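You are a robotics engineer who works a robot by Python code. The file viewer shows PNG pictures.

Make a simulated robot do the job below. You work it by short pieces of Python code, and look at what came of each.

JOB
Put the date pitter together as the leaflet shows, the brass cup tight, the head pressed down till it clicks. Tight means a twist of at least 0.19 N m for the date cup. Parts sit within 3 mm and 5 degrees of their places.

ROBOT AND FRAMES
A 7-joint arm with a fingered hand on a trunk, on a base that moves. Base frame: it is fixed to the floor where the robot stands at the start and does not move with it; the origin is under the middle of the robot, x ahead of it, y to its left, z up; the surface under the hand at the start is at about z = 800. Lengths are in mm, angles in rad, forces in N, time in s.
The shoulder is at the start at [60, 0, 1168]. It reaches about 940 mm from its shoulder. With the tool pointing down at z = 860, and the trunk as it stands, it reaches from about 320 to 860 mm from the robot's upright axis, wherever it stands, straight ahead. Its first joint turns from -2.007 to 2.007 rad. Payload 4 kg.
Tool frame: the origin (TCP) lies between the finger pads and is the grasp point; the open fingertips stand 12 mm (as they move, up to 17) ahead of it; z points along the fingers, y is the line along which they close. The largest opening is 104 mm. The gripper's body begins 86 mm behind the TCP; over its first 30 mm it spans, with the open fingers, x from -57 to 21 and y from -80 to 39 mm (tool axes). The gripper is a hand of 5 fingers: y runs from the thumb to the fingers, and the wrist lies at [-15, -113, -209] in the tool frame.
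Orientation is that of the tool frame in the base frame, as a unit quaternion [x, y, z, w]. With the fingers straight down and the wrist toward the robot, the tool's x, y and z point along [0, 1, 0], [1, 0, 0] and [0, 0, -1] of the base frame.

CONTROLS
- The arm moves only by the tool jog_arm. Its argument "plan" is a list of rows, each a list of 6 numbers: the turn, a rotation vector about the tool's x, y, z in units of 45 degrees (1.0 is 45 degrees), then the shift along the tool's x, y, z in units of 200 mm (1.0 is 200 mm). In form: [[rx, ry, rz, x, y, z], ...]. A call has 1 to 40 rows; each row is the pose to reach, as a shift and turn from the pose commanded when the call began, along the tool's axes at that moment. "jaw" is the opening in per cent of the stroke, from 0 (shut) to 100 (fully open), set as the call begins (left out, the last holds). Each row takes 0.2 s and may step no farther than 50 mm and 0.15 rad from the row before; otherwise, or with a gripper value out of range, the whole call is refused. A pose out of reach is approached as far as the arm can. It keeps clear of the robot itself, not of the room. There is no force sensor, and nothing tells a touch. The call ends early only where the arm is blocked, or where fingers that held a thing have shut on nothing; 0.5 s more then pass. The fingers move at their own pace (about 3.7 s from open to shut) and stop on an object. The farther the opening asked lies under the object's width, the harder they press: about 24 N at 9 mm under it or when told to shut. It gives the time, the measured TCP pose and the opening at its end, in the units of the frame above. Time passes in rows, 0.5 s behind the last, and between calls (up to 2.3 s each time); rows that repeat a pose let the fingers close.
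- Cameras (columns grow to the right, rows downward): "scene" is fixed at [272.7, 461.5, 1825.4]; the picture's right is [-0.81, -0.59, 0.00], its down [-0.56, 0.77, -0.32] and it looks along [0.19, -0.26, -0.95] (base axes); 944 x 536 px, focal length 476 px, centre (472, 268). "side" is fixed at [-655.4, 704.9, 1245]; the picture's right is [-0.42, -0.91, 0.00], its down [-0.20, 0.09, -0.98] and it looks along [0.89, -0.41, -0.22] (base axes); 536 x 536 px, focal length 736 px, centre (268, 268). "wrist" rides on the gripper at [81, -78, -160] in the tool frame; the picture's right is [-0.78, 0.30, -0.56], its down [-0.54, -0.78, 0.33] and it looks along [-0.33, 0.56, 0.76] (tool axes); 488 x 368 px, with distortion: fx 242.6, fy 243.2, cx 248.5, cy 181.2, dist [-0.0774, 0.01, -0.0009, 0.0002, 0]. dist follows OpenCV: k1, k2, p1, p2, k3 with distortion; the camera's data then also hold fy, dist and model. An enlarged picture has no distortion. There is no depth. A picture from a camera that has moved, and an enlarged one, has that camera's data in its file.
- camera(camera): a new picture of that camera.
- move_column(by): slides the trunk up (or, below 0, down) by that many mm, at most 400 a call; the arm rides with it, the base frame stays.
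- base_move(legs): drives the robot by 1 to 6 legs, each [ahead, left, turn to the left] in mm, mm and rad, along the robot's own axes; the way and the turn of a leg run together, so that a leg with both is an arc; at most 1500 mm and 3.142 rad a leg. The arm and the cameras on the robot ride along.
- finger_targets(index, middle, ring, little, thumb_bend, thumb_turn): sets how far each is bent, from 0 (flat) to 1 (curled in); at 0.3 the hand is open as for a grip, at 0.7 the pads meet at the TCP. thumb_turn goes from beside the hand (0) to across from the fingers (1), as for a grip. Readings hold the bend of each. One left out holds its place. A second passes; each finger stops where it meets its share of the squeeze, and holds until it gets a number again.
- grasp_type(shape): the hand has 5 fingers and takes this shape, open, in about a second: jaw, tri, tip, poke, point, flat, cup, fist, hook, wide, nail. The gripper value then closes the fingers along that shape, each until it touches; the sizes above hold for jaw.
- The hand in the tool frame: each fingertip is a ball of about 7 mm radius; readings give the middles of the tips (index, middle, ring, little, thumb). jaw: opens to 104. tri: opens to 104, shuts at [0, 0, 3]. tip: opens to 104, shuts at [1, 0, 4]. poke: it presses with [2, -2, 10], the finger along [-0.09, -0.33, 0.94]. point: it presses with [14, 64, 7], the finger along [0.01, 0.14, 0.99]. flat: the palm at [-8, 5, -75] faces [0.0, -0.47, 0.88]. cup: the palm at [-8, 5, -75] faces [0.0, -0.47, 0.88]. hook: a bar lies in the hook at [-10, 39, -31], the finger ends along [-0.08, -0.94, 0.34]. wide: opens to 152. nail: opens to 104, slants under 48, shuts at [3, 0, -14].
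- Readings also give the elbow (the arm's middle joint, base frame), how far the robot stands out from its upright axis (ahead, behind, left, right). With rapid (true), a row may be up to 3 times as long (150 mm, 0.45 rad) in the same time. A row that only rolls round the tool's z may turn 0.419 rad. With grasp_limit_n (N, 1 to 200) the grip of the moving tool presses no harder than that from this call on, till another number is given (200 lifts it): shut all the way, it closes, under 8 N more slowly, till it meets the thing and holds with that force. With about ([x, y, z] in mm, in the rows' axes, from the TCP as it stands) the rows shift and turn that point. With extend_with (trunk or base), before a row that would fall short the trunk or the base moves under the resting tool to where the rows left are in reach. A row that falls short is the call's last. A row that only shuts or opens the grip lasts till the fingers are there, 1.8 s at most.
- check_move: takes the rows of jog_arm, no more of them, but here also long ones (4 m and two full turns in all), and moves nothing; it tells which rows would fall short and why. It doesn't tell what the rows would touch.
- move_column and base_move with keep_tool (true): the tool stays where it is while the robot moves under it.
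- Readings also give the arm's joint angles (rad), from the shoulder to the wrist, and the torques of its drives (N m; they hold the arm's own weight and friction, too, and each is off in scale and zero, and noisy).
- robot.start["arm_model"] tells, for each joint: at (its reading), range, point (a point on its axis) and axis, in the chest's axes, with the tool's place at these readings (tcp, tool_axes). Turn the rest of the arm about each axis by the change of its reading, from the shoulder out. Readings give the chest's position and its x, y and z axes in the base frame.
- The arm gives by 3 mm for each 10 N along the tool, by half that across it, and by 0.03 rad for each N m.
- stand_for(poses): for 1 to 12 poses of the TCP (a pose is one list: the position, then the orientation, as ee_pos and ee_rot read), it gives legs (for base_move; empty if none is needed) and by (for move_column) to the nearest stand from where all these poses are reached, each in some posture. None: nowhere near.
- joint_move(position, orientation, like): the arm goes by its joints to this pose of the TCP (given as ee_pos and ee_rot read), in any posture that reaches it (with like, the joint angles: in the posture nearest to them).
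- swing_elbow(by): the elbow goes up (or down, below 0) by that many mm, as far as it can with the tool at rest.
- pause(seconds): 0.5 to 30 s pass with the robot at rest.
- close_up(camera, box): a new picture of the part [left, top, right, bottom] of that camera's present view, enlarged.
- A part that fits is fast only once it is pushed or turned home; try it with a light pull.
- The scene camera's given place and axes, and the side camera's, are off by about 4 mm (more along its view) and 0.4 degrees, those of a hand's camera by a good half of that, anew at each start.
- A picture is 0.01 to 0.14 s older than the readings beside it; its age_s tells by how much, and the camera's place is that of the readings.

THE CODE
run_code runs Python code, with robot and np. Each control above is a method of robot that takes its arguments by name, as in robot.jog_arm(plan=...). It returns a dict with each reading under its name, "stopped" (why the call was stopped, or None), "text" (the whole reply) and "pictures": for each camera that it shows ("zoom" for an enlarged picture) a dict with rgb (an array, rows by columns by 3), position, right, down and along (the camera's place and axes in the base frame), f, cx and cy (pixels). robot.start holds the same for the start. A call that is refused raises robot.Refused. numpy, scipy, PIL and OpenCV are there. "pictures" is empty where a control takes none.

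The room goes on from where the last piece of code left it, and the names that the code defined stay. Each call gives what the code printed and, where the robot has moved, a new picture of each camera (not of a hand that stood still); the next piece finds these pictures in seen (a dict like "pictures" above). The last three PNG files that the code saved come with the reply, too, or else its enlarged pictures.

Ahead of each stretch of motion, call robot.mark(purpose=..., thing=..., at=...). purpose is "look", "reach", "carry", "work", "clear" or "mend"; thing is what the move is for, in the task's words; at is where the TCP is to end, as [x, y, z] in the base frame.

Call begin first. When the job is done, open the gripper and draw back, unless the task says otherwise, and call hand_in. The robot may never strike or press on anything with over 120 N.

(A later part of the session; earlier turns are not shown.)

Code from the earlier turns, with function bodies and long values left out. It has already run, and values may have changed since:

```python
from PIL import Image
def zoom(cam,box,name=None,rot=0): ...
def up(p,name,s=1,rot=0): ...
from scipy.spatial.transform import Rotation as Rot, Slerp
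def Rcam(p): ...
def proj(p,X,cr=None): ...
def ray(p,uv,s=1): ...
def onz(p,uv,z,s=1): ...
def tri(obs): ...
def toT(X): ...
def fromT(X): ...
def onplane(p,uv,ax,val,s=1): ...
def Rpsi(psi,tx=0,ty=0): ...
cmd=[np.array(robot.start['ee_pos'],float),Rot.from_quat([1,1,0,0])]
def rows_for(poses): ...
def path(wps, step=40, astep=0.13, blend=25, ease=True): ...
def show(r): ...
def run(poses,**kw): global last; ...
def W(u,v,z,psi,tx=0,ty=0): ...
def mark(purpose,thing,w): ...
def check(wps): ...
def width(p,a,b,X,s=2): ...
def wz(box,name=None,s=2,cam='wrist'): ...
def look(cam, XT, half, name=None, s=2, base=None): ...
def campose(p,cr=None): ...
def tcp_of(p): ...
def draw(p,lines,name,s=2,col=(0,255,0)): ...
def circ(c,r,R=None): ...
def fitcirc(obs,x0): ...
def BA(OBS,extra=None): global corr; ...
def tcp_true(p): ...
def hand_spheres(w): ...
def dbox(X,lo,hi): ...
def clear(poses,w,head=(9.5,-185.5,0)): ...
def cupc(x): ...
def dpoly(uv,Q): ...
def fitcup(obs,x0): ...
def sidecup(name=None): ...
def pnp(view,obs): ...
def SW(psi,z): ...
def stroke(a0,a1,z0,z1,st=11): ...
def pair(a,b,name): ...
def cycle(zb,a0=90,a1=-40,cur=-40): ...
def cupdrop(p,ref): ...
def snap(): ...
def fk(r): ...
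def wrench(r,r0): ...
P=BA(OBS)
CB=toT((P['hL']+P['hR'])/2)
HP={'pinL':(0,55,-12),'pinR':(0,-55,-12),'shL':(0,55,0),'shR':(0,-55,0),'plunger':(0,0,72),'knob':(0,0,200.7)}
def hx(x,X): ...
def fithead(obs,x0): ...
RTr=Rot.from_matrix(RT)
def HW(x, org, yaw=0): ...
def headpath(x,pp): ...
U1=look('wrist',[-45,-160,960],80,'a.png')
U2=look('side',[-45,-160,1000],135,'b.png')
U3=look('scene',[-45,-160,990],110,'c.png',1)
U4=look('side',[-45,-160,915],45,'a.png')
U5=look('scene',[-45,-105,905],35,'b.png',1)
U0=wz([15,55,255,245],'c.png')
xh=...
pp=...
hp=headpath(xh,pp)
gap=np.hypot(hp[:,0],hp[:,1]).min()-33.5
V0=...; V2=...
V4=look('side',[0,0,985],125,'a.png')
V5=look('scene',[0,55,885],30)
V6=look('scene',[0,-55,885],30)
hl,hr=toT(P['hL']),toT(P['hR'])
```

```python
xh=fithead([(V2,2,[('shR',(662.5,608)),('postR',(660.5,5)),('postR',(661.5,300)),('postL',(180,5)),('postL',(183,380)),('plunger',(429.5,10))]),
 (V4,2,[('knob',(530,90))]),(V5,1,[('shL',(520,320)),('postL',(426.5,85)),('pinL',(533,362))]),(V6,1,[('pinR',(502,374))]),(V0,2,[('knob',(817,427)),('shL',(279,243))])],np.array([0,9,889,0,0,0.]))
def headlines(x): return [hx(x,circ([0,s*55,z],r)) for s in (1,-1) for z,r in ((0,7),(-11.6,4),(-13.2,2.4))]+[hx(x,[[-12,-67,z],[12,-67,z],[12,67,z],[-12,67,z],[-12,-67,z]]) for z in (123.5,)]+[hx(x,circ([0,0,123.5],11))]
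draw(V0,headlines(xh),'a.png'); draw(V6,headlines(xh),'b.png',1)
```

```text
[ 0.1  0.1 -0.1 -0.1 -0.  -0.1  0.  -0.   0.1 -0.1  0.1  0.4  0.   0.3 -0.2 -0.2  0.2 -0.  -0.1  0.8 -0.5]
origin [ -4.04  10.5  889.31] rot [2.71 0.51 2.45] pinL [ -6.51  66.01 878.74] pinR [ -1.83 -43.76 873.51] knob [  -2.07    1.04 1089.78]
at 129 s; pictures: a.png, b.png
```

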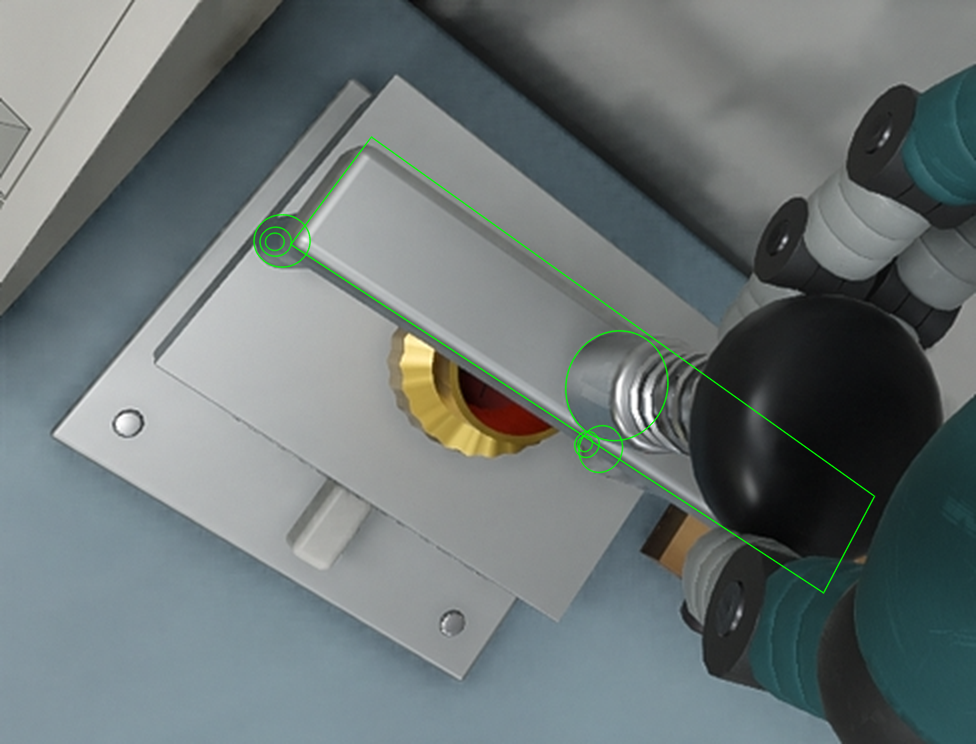

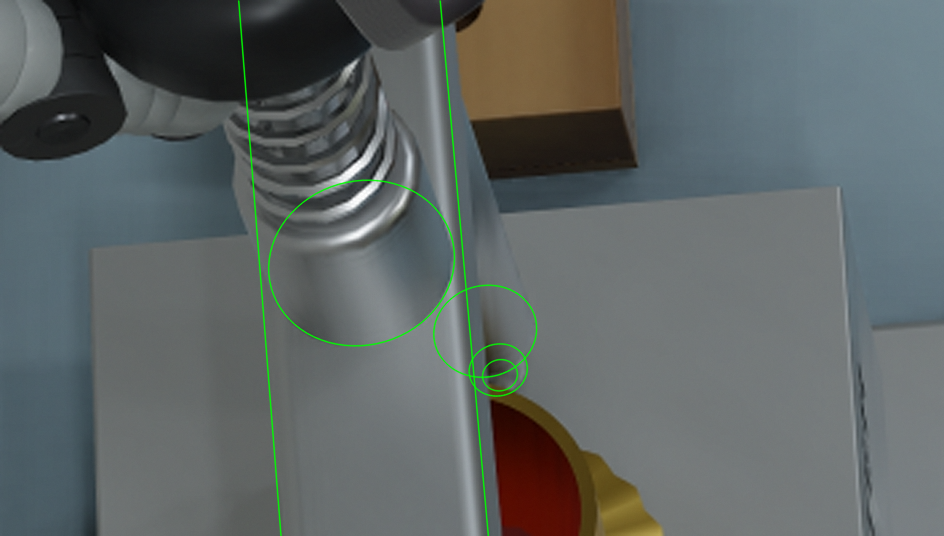

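```python
pp=path([HW(xh,[CB[0],CB[1],886.5])],step=4,astep=0.016); print(headpath(xh,pp))
r=run(pp)
def views(tag):
    a=look('wrist',[0,0,900],100); a['view']=tag
    return a,look('side',[0,-20,900],55),look('side',[0,0,985],125),look('scene',[0,55,885],30),look('scene',[0,-55,885],30)
def save_views(X):
    up(X[0],'a.png',2); up(X[1],'b.png',2)
    draw(X[3],[circ(hl,4.6)],'c.png',1); A=Image.open('c.png').copy(); draw(X[4],[circ(hr,4.6)],'c.png',1); B=Image.open('c.png').copy()
    im=Image.new('RGB',(944,1072)); im.paste(A,(0,0)); im.paste(B,(0,536)); im.save('c.png')
X1=views('v18'); save_views(X1)
```

```text
[[ -5.97  65.09 878.28  -1.67 -44.72 873.48]
 [ -4.91  63.25 877.37  -1.37 -46.63 873.42]
 [ -3.6   60.92 876.24  -1.01 -49.01 873.36]
 [ -2.31  58.59 875.14  -0.67 -51.38 873.32]
 [ -1.21  56.58 874.21  -0.39 -53.42 873.3 ]
 [ -0.49  55.23 873.6   -0.21 -54.77 873.3 ]
 [ -0.13  54.56 873.3   -0.13 -55.44 873.3 ]]
t 130.2 stopped None | T pos [  -4.81   -1.58 1081.8 ] cmd [  -3.6    -1.35 1082.08] rot err(T,deg) [0.31 0.28 0.02] w 23.1
  tips [[9.2, 17.0, 3.0], [-8.9, 18.1, 3.4], [-24.8, -4.4, -66.5], [-37.0, -5.3, -70.3], [0.6, -19.6, 2.6]] bend [0.63, 0.62, 1.0, 1.0, 0.6, 1.0]
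  q [-0.822, 0.857, -0.836, 1.19, -2.34, -1.03, 2.325] tau [0.34, -20.84, -4.56, -7.32, 0.34, 0.51, 0.13]
at 130 s; pictures: scene, wrist, side, a.png, b.png, c.png
```

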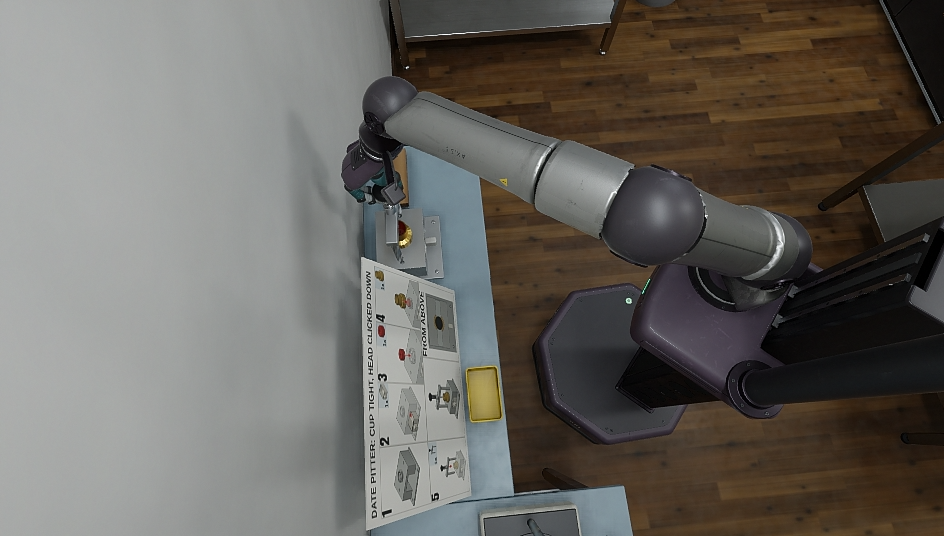

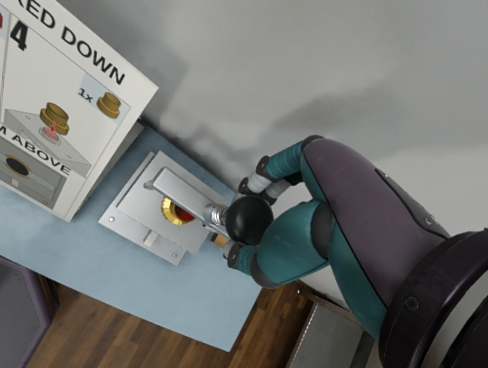

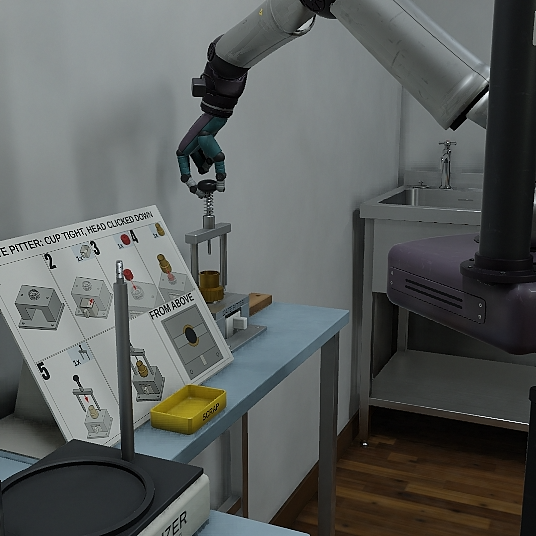

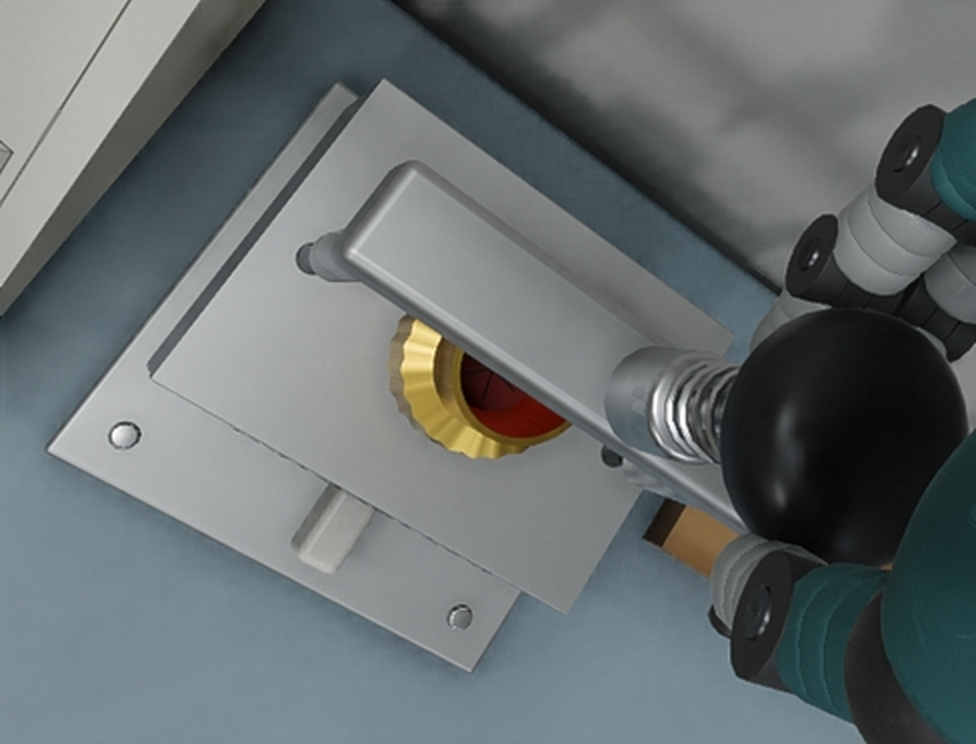

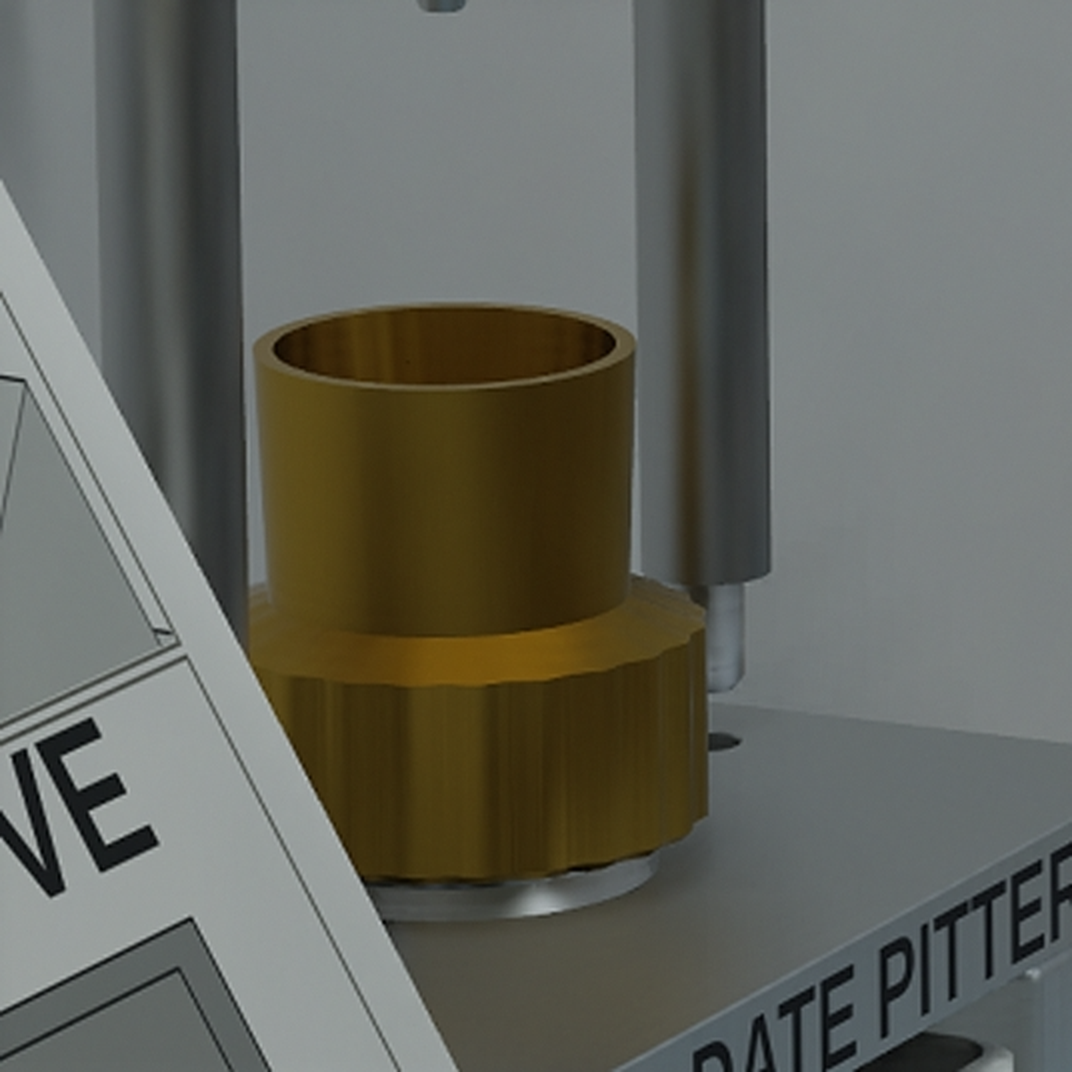

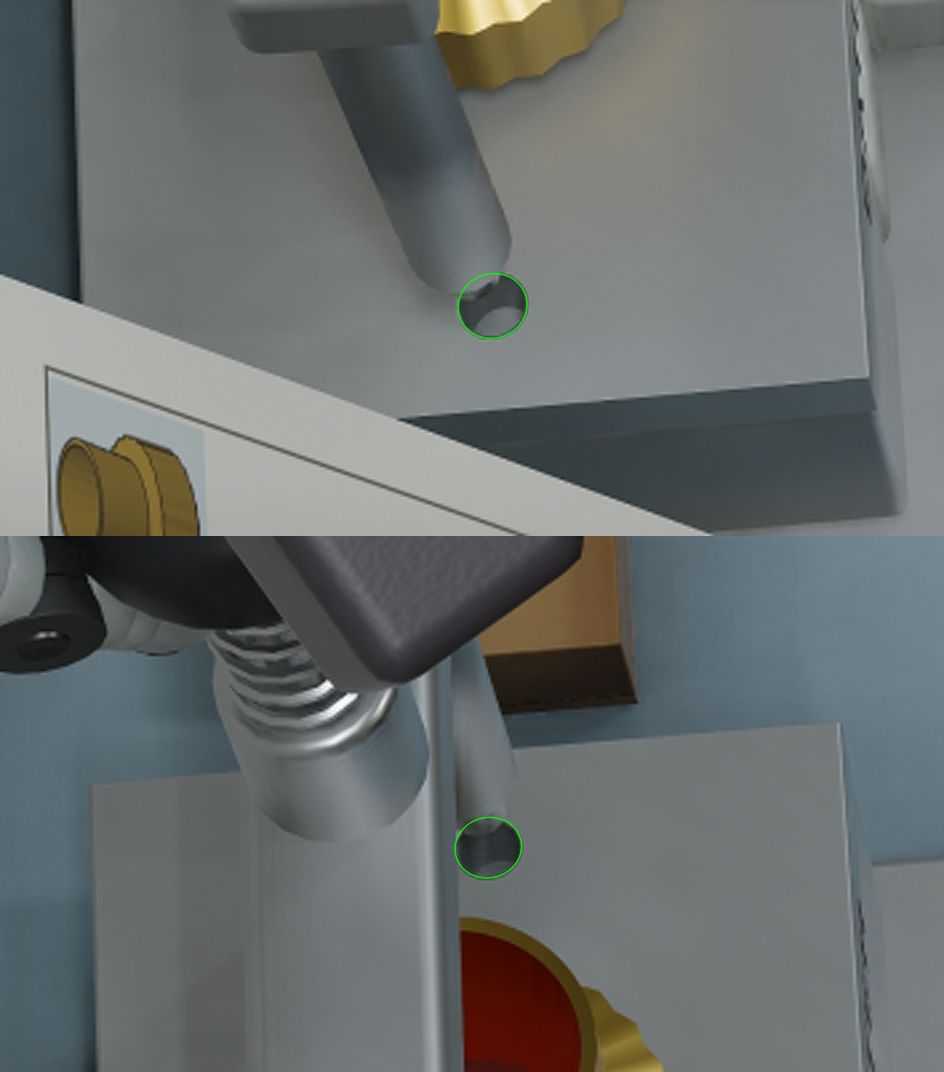

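```python
pnp('v18',[(X1[0],2,{'FR':(565,615),'FL':(153,377),'bL':(124.5,435),'bR':(460,616)})])
xh=fithead([(X1[1],2,[('shR',(705.5,571)),('pinR',(707,688)),('postR',(699,5)),('postR',(702,300)),('postL',(166,5)),('postL',(172.5,350)),('plunger',(441.5,8))]),
 (X1[3],1,[('shL',(460,245)),('postL',(378.5,50)),('pinL',(471,285))]),(X1[4],1,[('pinR',(480,281))]),(X1[0],2,[('knob',(845,438)),('shL',(335,256))])],xh)
print('err L',hx(xh,HP['pinL'])-hl,'err R',hx(xh,HP['pinR'])-hr)
draw(X1[3],headlines(xh),'a.png',1); draw(X1[4],headlines(xh),'b.png',1)
X5=look('wrist',[0,0,880],55); X5['view']='v18'; draw(X5,headlines(xh)+[circ(hl,4.6),circ(hr,4.6)],'c.png')
```

```text
pnp [-0.02 -0.05  0.13] [0.59 0.1  0.77] 2.024777377640362
[ 0.1 -0.1  0.1  0.2  0.2  0.   0.3  0.1 -0.1  0.1  0.   0.2  0.1  0.3 -0.7 -0.  -0.1  0.   0.2 -0.1 -0. ]
origin [  0.93  -2.85 887.22] rot [-0.45 -0.26 -0.8 ] pinL [  1.76  52.04 873.6 ] pinR [  0.21 -57.95 874.45] knob [   0.02   -1.28 1087.92]
err L [ 1.85 -2.49  4.22] err R [ 0.37 -2.53  4.99]
at 130 s; pictures: a.png, b.png, c.png
```

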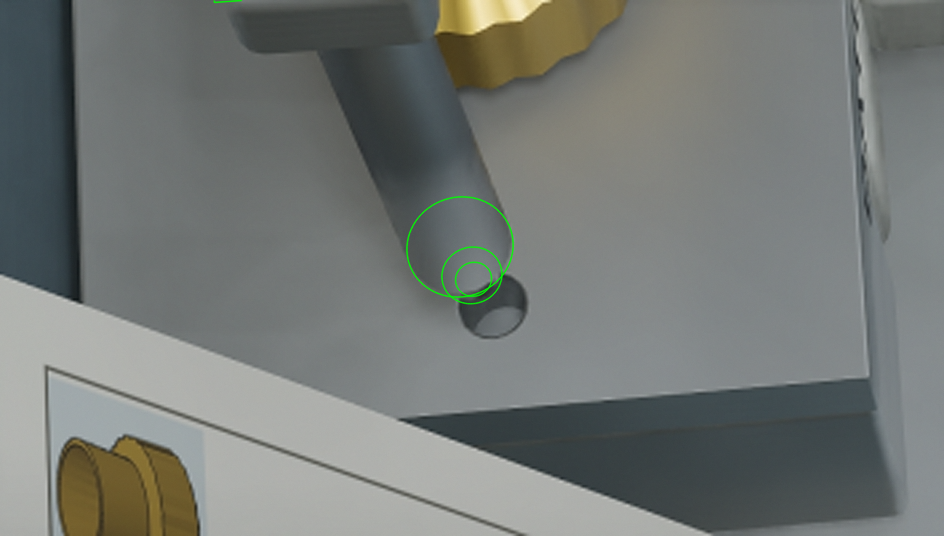

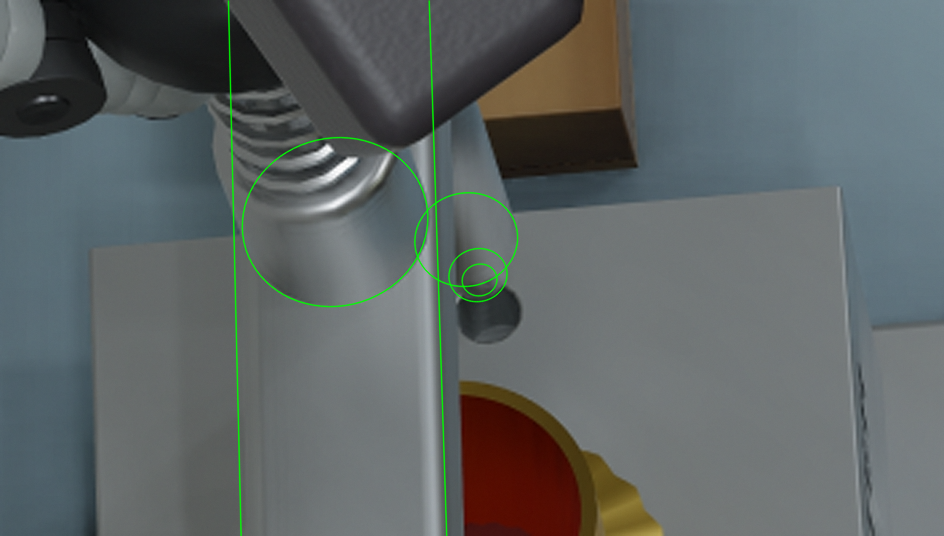

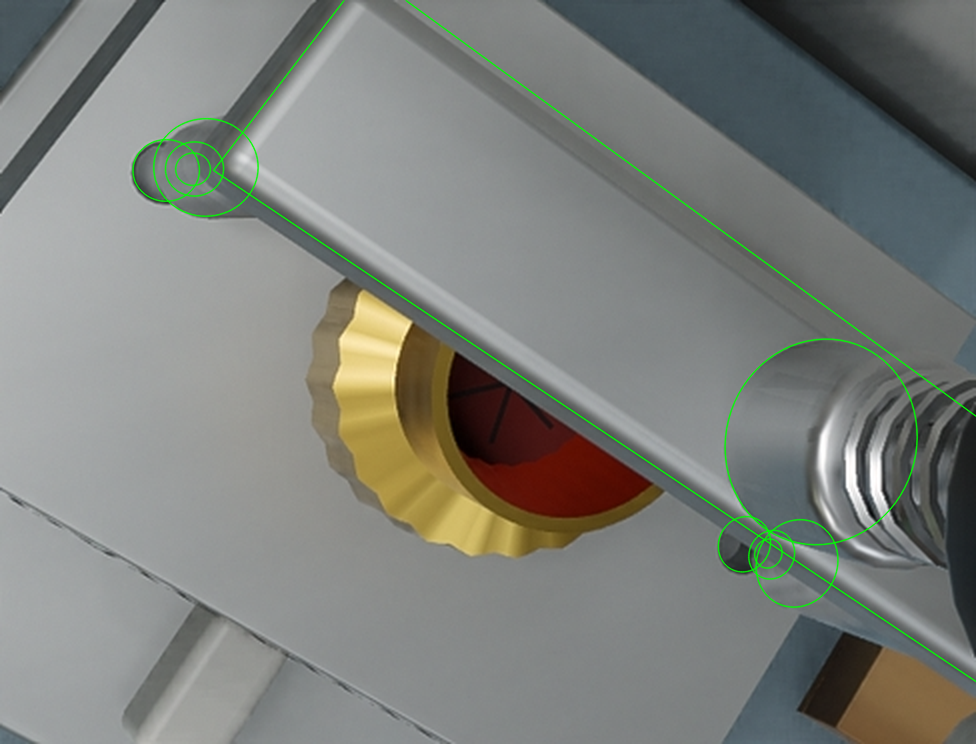

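```python
def HWp(x,zpin,gain=1):
    # shift and yaw only: pins over the holes, their tips at zpin
    a,b=hx(x,HP['pinL']),hx(x,HP['pinR']); m=(a+b)/2; d=a-b; dh=hl-hr
    dR=Rot.from_euler('z',gain*(np.arctan2(dh[1],dh[0])-np.arctan2(d[1],d[0])))
    tg=m+gain*((hl+hr)/2-m); tg[2]=zpin
    return (fromT(tg+dR.apply(toT(cmd[0])-m)),RTr*dR*RTr.inv()*cmd[1])
r=run(path([HWp(xh,871.2,0.95)],step=2.2,astep=0.01))
X2=views('v19'); save_views(X2)
```

```text
t 131.3 stopped None | T pos [  -5.36    2.64 1079.  ] cmd [  -4.68    0.98 1079.26] rot err(T,deg) [ 0.17 -0.04 -0.16] w 23.0
  tips [[9.2, 17.0, 3.0], [-8.6, 18.7, 2.6], [-24.8, -4.4, -66.5], [-37.0, -5.3, -70.3], [0.6, -19.6, 2.6]] bend [0.63, 0.62, 1.0, 1.0, 0.6, 1.0]
  q [-0.829, 0.853, -0.833, 1.206, -2.334, -1.012, 2.311] tau [0.62, -21.61, -4.5, -6.71, 0.45, 0.51, 0.08]
at 131 s; pictures: scene, wrist, side, a.png, b.png, c.png
```

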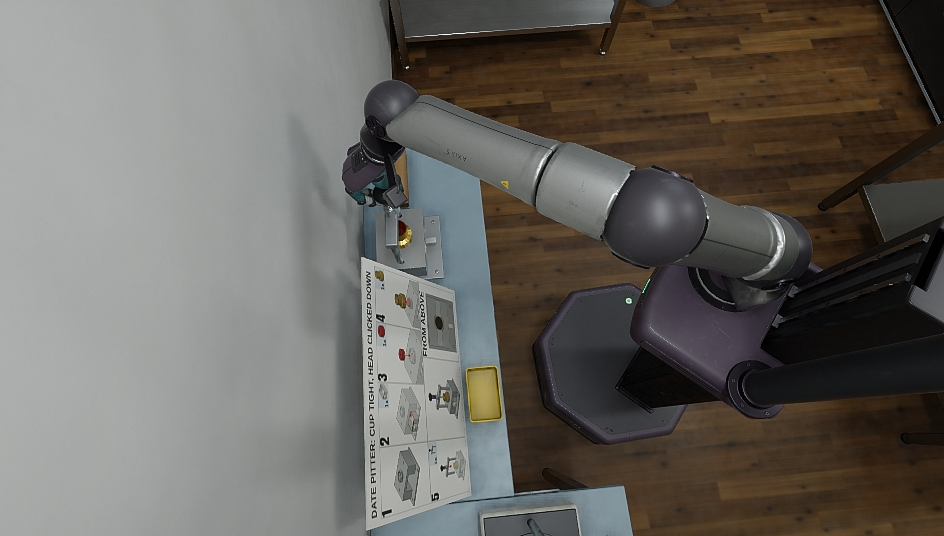

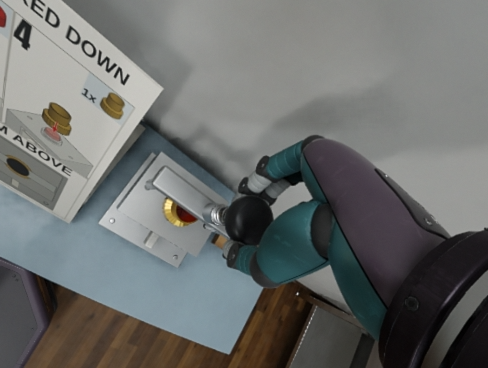

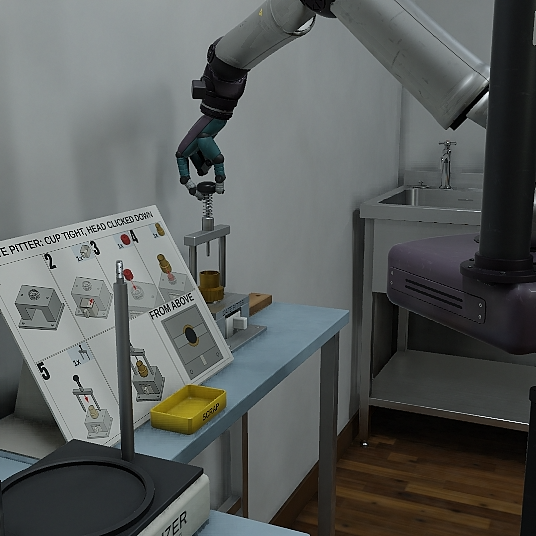

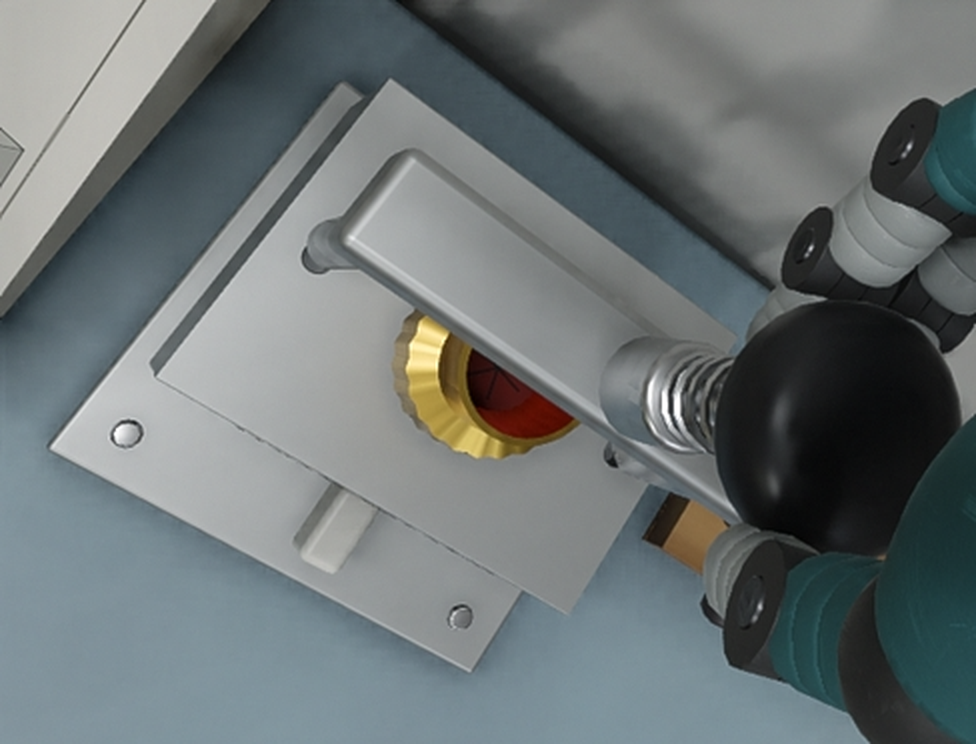

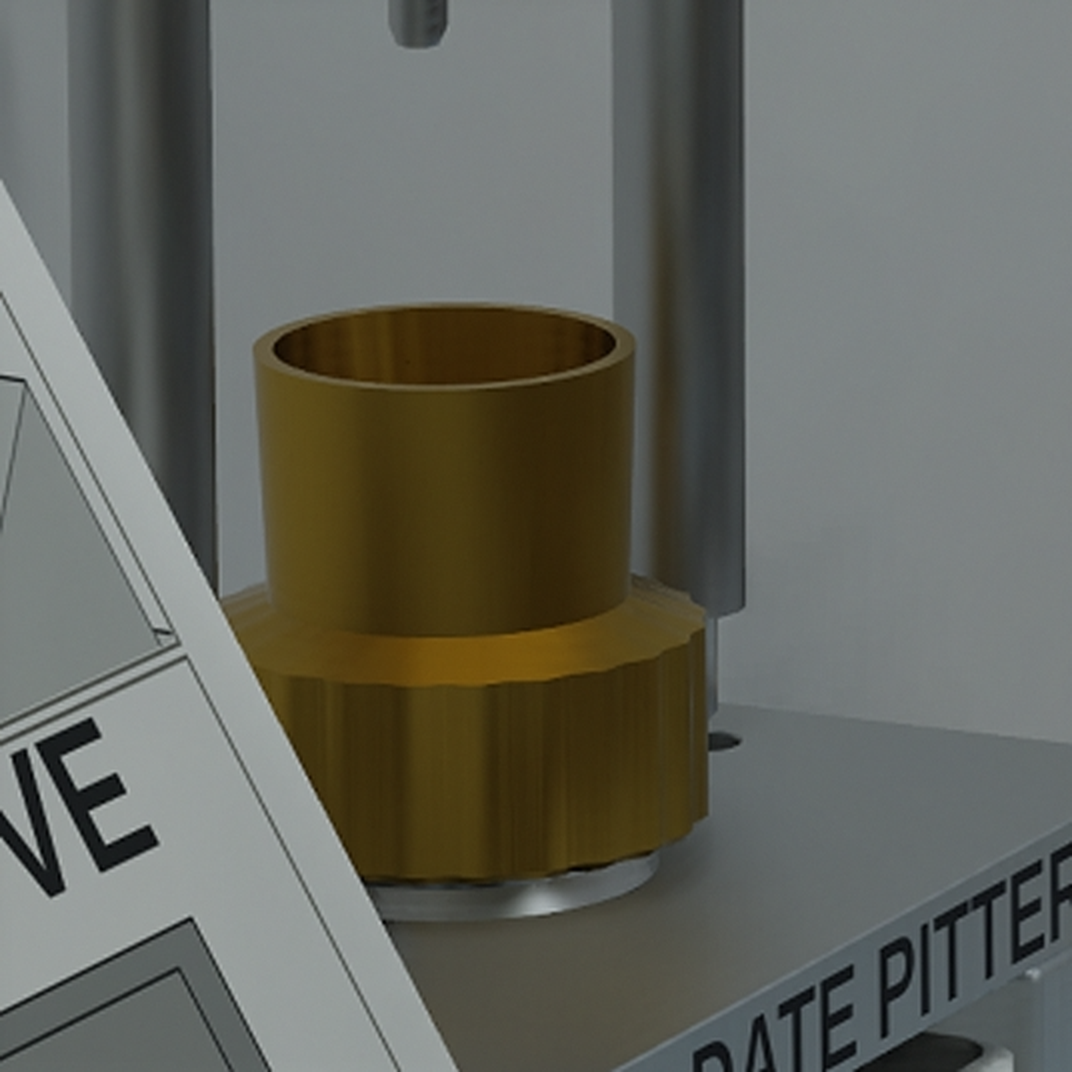

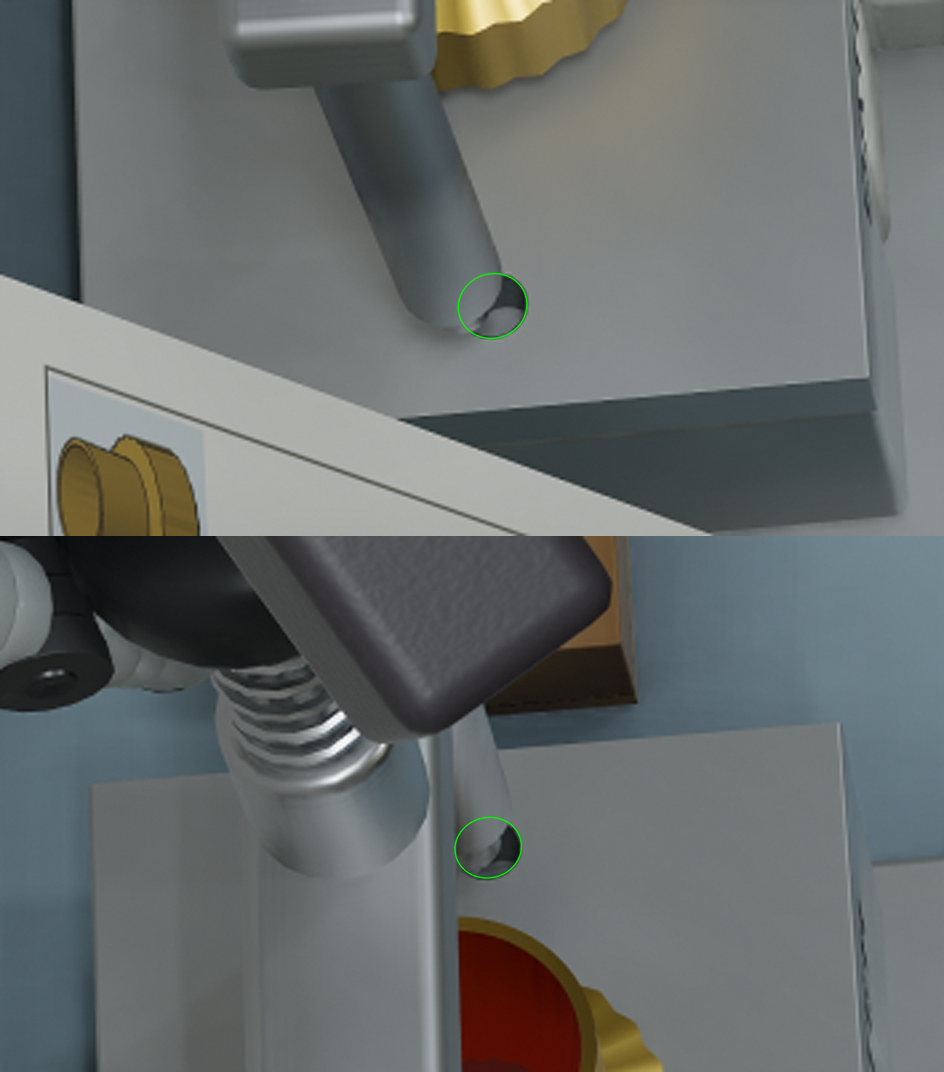

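```python
pnp('v19',[(X2[0],2,{'FR':(568,615),'FL':(158,376),'bL':(126.5,433),'bR':(460,616)})])
xp=xh.copy()
xh=fithead([(X2[1],2,[('shR',(680.5,606)),('postR',(677.5,5)),('postR',(679,300)),('postL',(139.5,5)),('postL',(143,310)),('plunger',(418,44))]),
 (X2[3],1,[('shL',(450,282)),('postL',(374,84))]),(X2[4],1,[('pinR',(474,314))]),(X2[0],2,[('knob',(839,430)),('shL',(332,244))])],xh)
print('err L',hx(xh,HP['pinL'])-hl,'err R',hx(xh,HP['pinR'])-hr)
def incam(p,x): 
    R,t=campose(p); return (fromT(hx(x,[HP['pinL'],HP['pinR']]))-t)@R
print(incam(X1[0],xp)); print(incam(X2[0],xh))
X5=look('wrist',[0,0,880],55); X5['view']='v19'; draw(X5,headlines(xh)+[circ(hl,4.6),circ(hr,4.6)],'c.png')
```

```text
pnp [-0.03 -0.04  0.05] [-0.42  0.41  0.24] 1.8024957506643204
[ 0.   0.   0.   0.   0.1 -0.   0.   0.   0.1 -0.2 -0.1  0.   0.1 -0.  -0.   0.  -0.4]
origin [  2.43   0.7  884.13] rot [-0.25 -0.84 -1.05] pinL [  3.63  55.63 870.69] pinR [  1.61 -54.35 871.17] knob [  -0.5     1.61 1084.81]
err L [3.72 1.1  1.31] err R [1.77 1.06 1.71]
[[-145.83    5.99  351.57]
 [ -67.89   70.68  394.49]]
[[-146.1     4.24  351.46]
 [ -69.21   70.14  394.4 ]]
at 131 s; pictures: c.png
```

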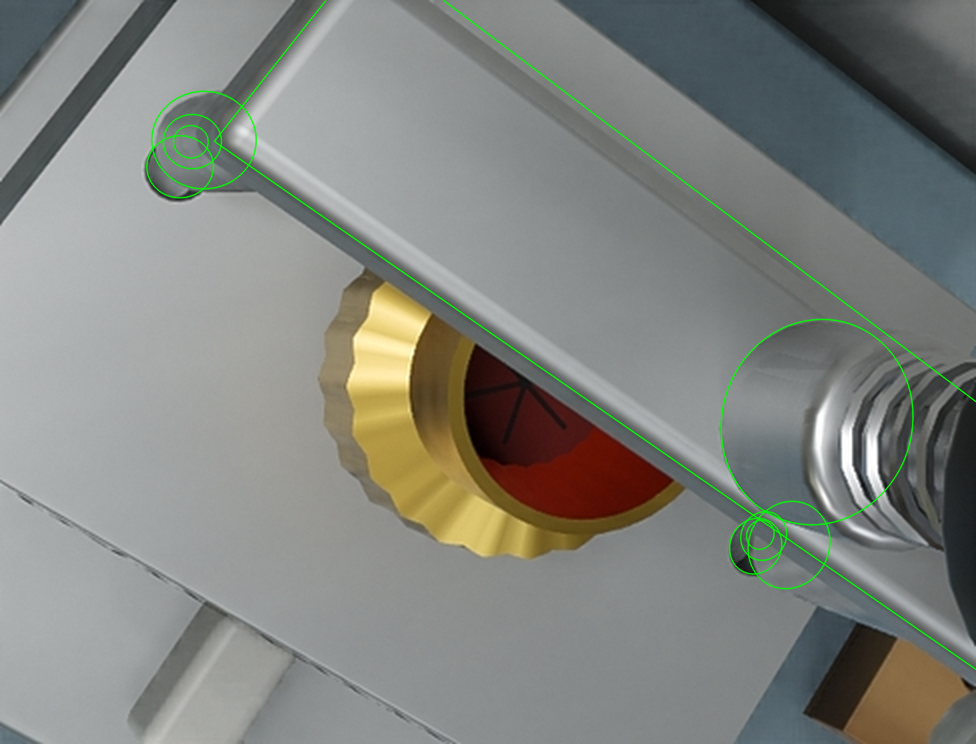

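```python
r=run([HWp(xh,870.9,0.55),HWp(xh,870.7,1.05),HWp(xh,869.8,1.1),HWp(xh,868.2,1.1),HWp(xh,866.6,1.1)])
X3=views('v20'); save_views(X3)
```

```text
t 132.6 stopped None | T pos [  -8.54    0.25 1074.9 ] cmd [  -7.71   -0.35 1074.93] rot err(T,deg) [ 0.25 -0.14 -0.4 ] w 23.0
  tips [[9.2, 17.0, 3.0], [-8.6, 18.7, 2.6], [-24.8, -4.4, -66.5], [-37.0, -5.3, -70.3], [0.6, -19.6, 2.6]] bend [0.63, 0.62, 1.0, 1.0, 0.6, 1.0]
  q [-0.824, 0.85, -0.824, 1.223, -2.328, -1.002, 2.276] tau [0.31, -19.96, -3.93, -6.27, 0.41, 0.36, 0.05]
at 133 s; pictures: scene, wrist, side, a.png, b.png, c.png
```

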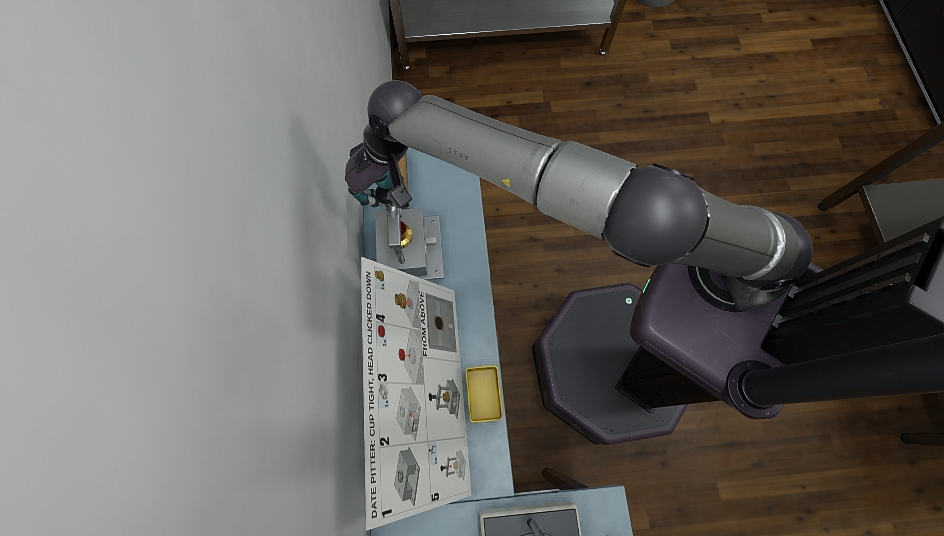

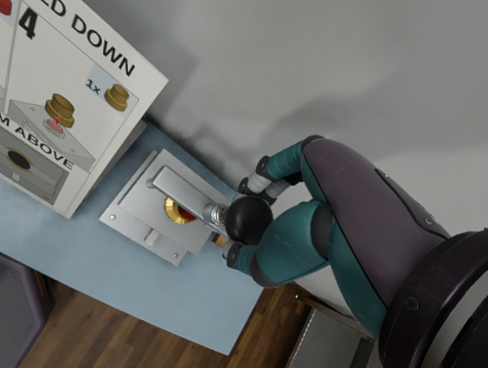

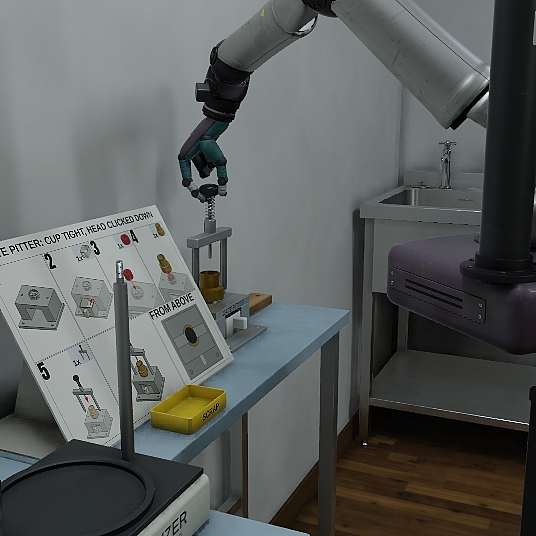

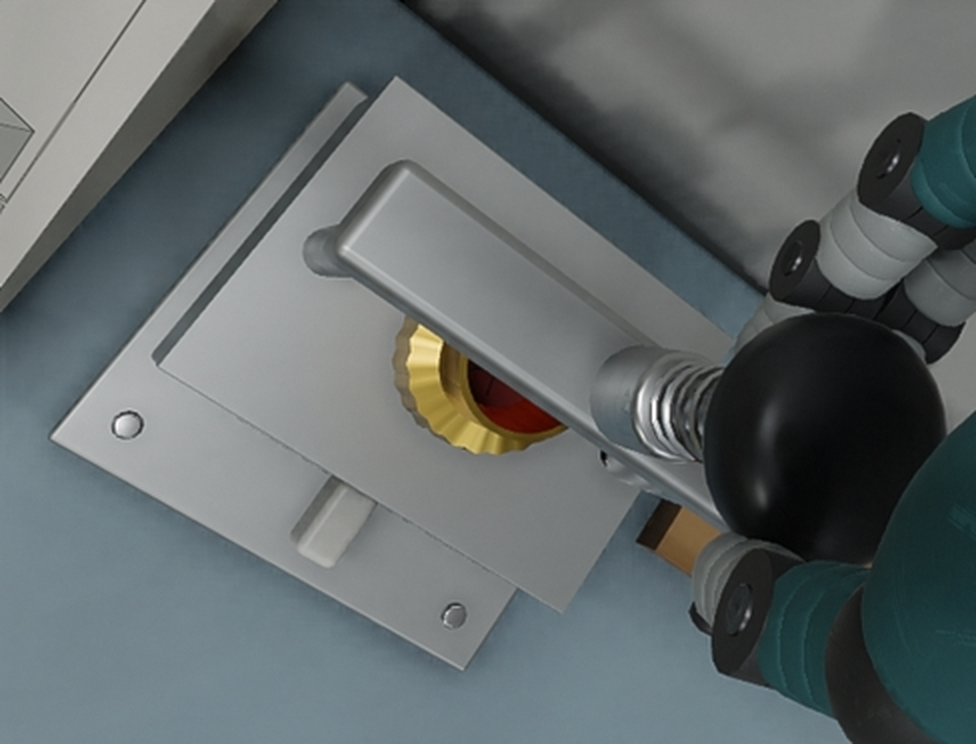

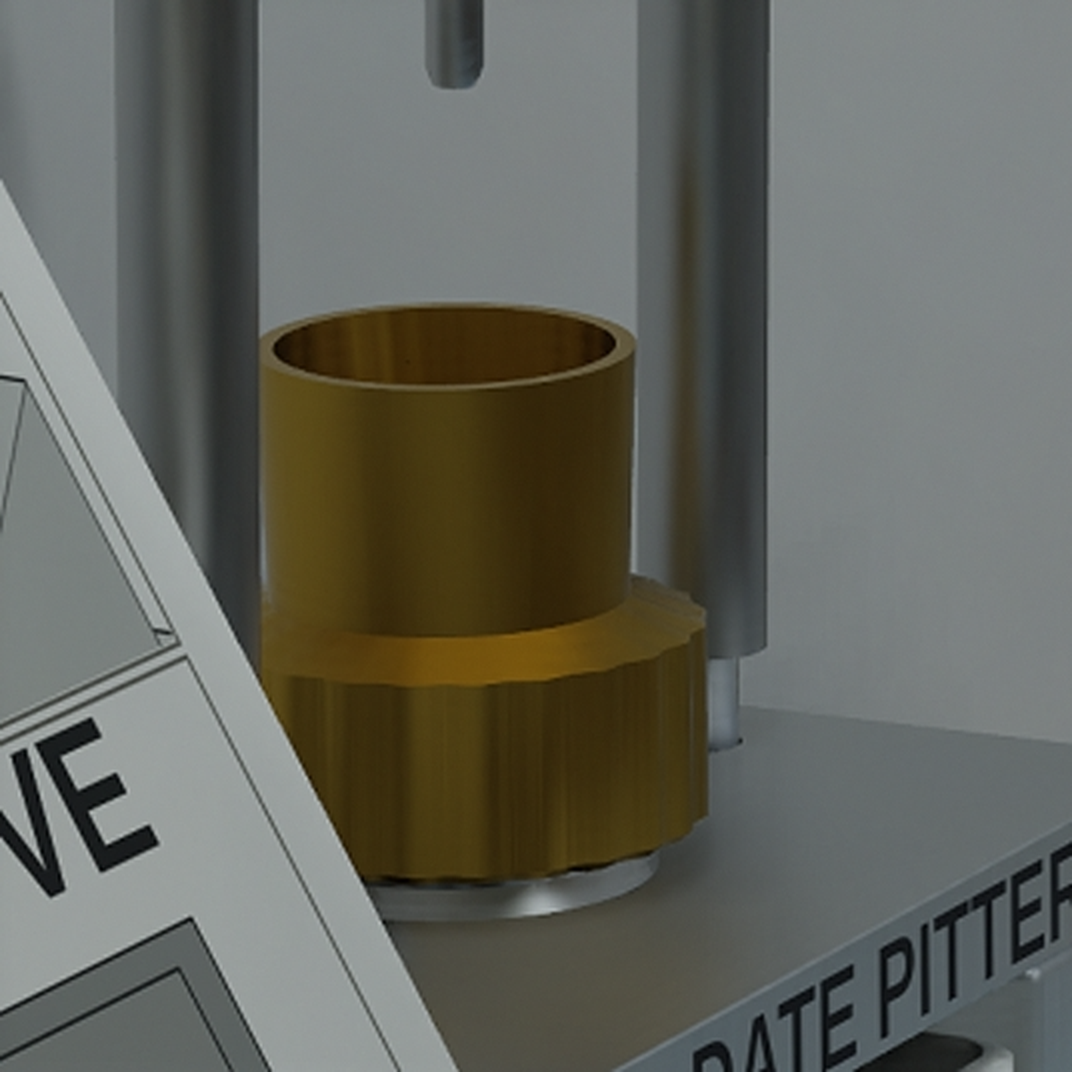

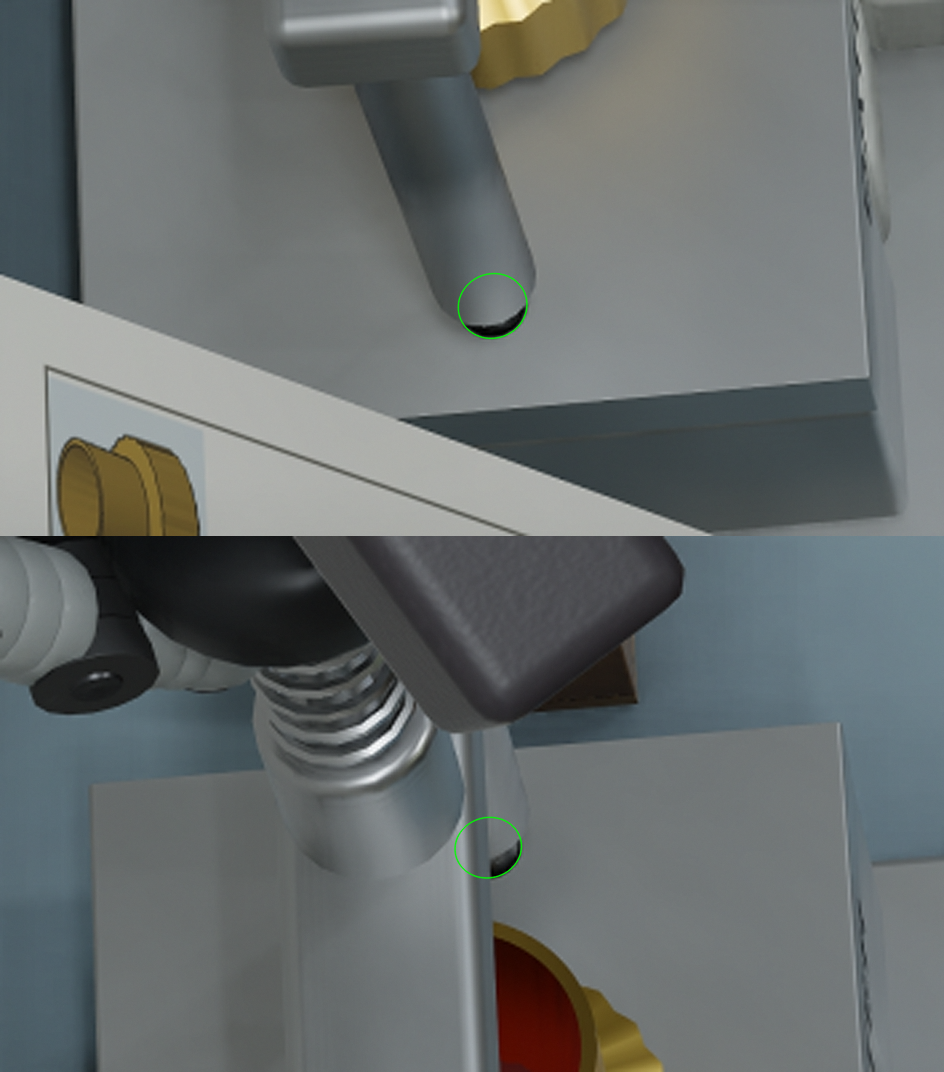

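```python
g=toT(cmd[0]); Rh=cmd[1]
mark('work','head',(fromT(g+[3,0,-11]),Rh))
r=run([(fromT(g+d),Rh) for d in ([1.5,0,-1.5],[3,0,-4],[3,0,-6.5],[3,0,-9],[3,0,-11])])
X4=views('v21'); up(X4[1],'a.png',2); up(X4[2],'b.png',2)
```

```text
t 134.2 stopped None | T pos [  -4.01    0.39 1067.3 ] cmd [  -4.71   -0.35 1063.93] rot err(T,deg) [ 0.22 -0.55 -0.22] w 23.5
  tips [[8.0, 15.9, 3.5], [-7.7, 16.6, 2.7], [-24.8, -4.4, -66.5], [-37.0, -5.3, -70.3], [0.6, -19.6, 2.6]] bend [0.64, 0.63, 1.0, 1.0, 0.6, 1.0]
  q [-0.81, 0.859, -0.796, 1.215, -2.335, -0.983, 2.281] tau [1.41, -15.22, -2.5, -3.96, 0.03, -0.18, 0.03]
at 134 s; pictures: scene, wrist, side, a.png, b.png
```

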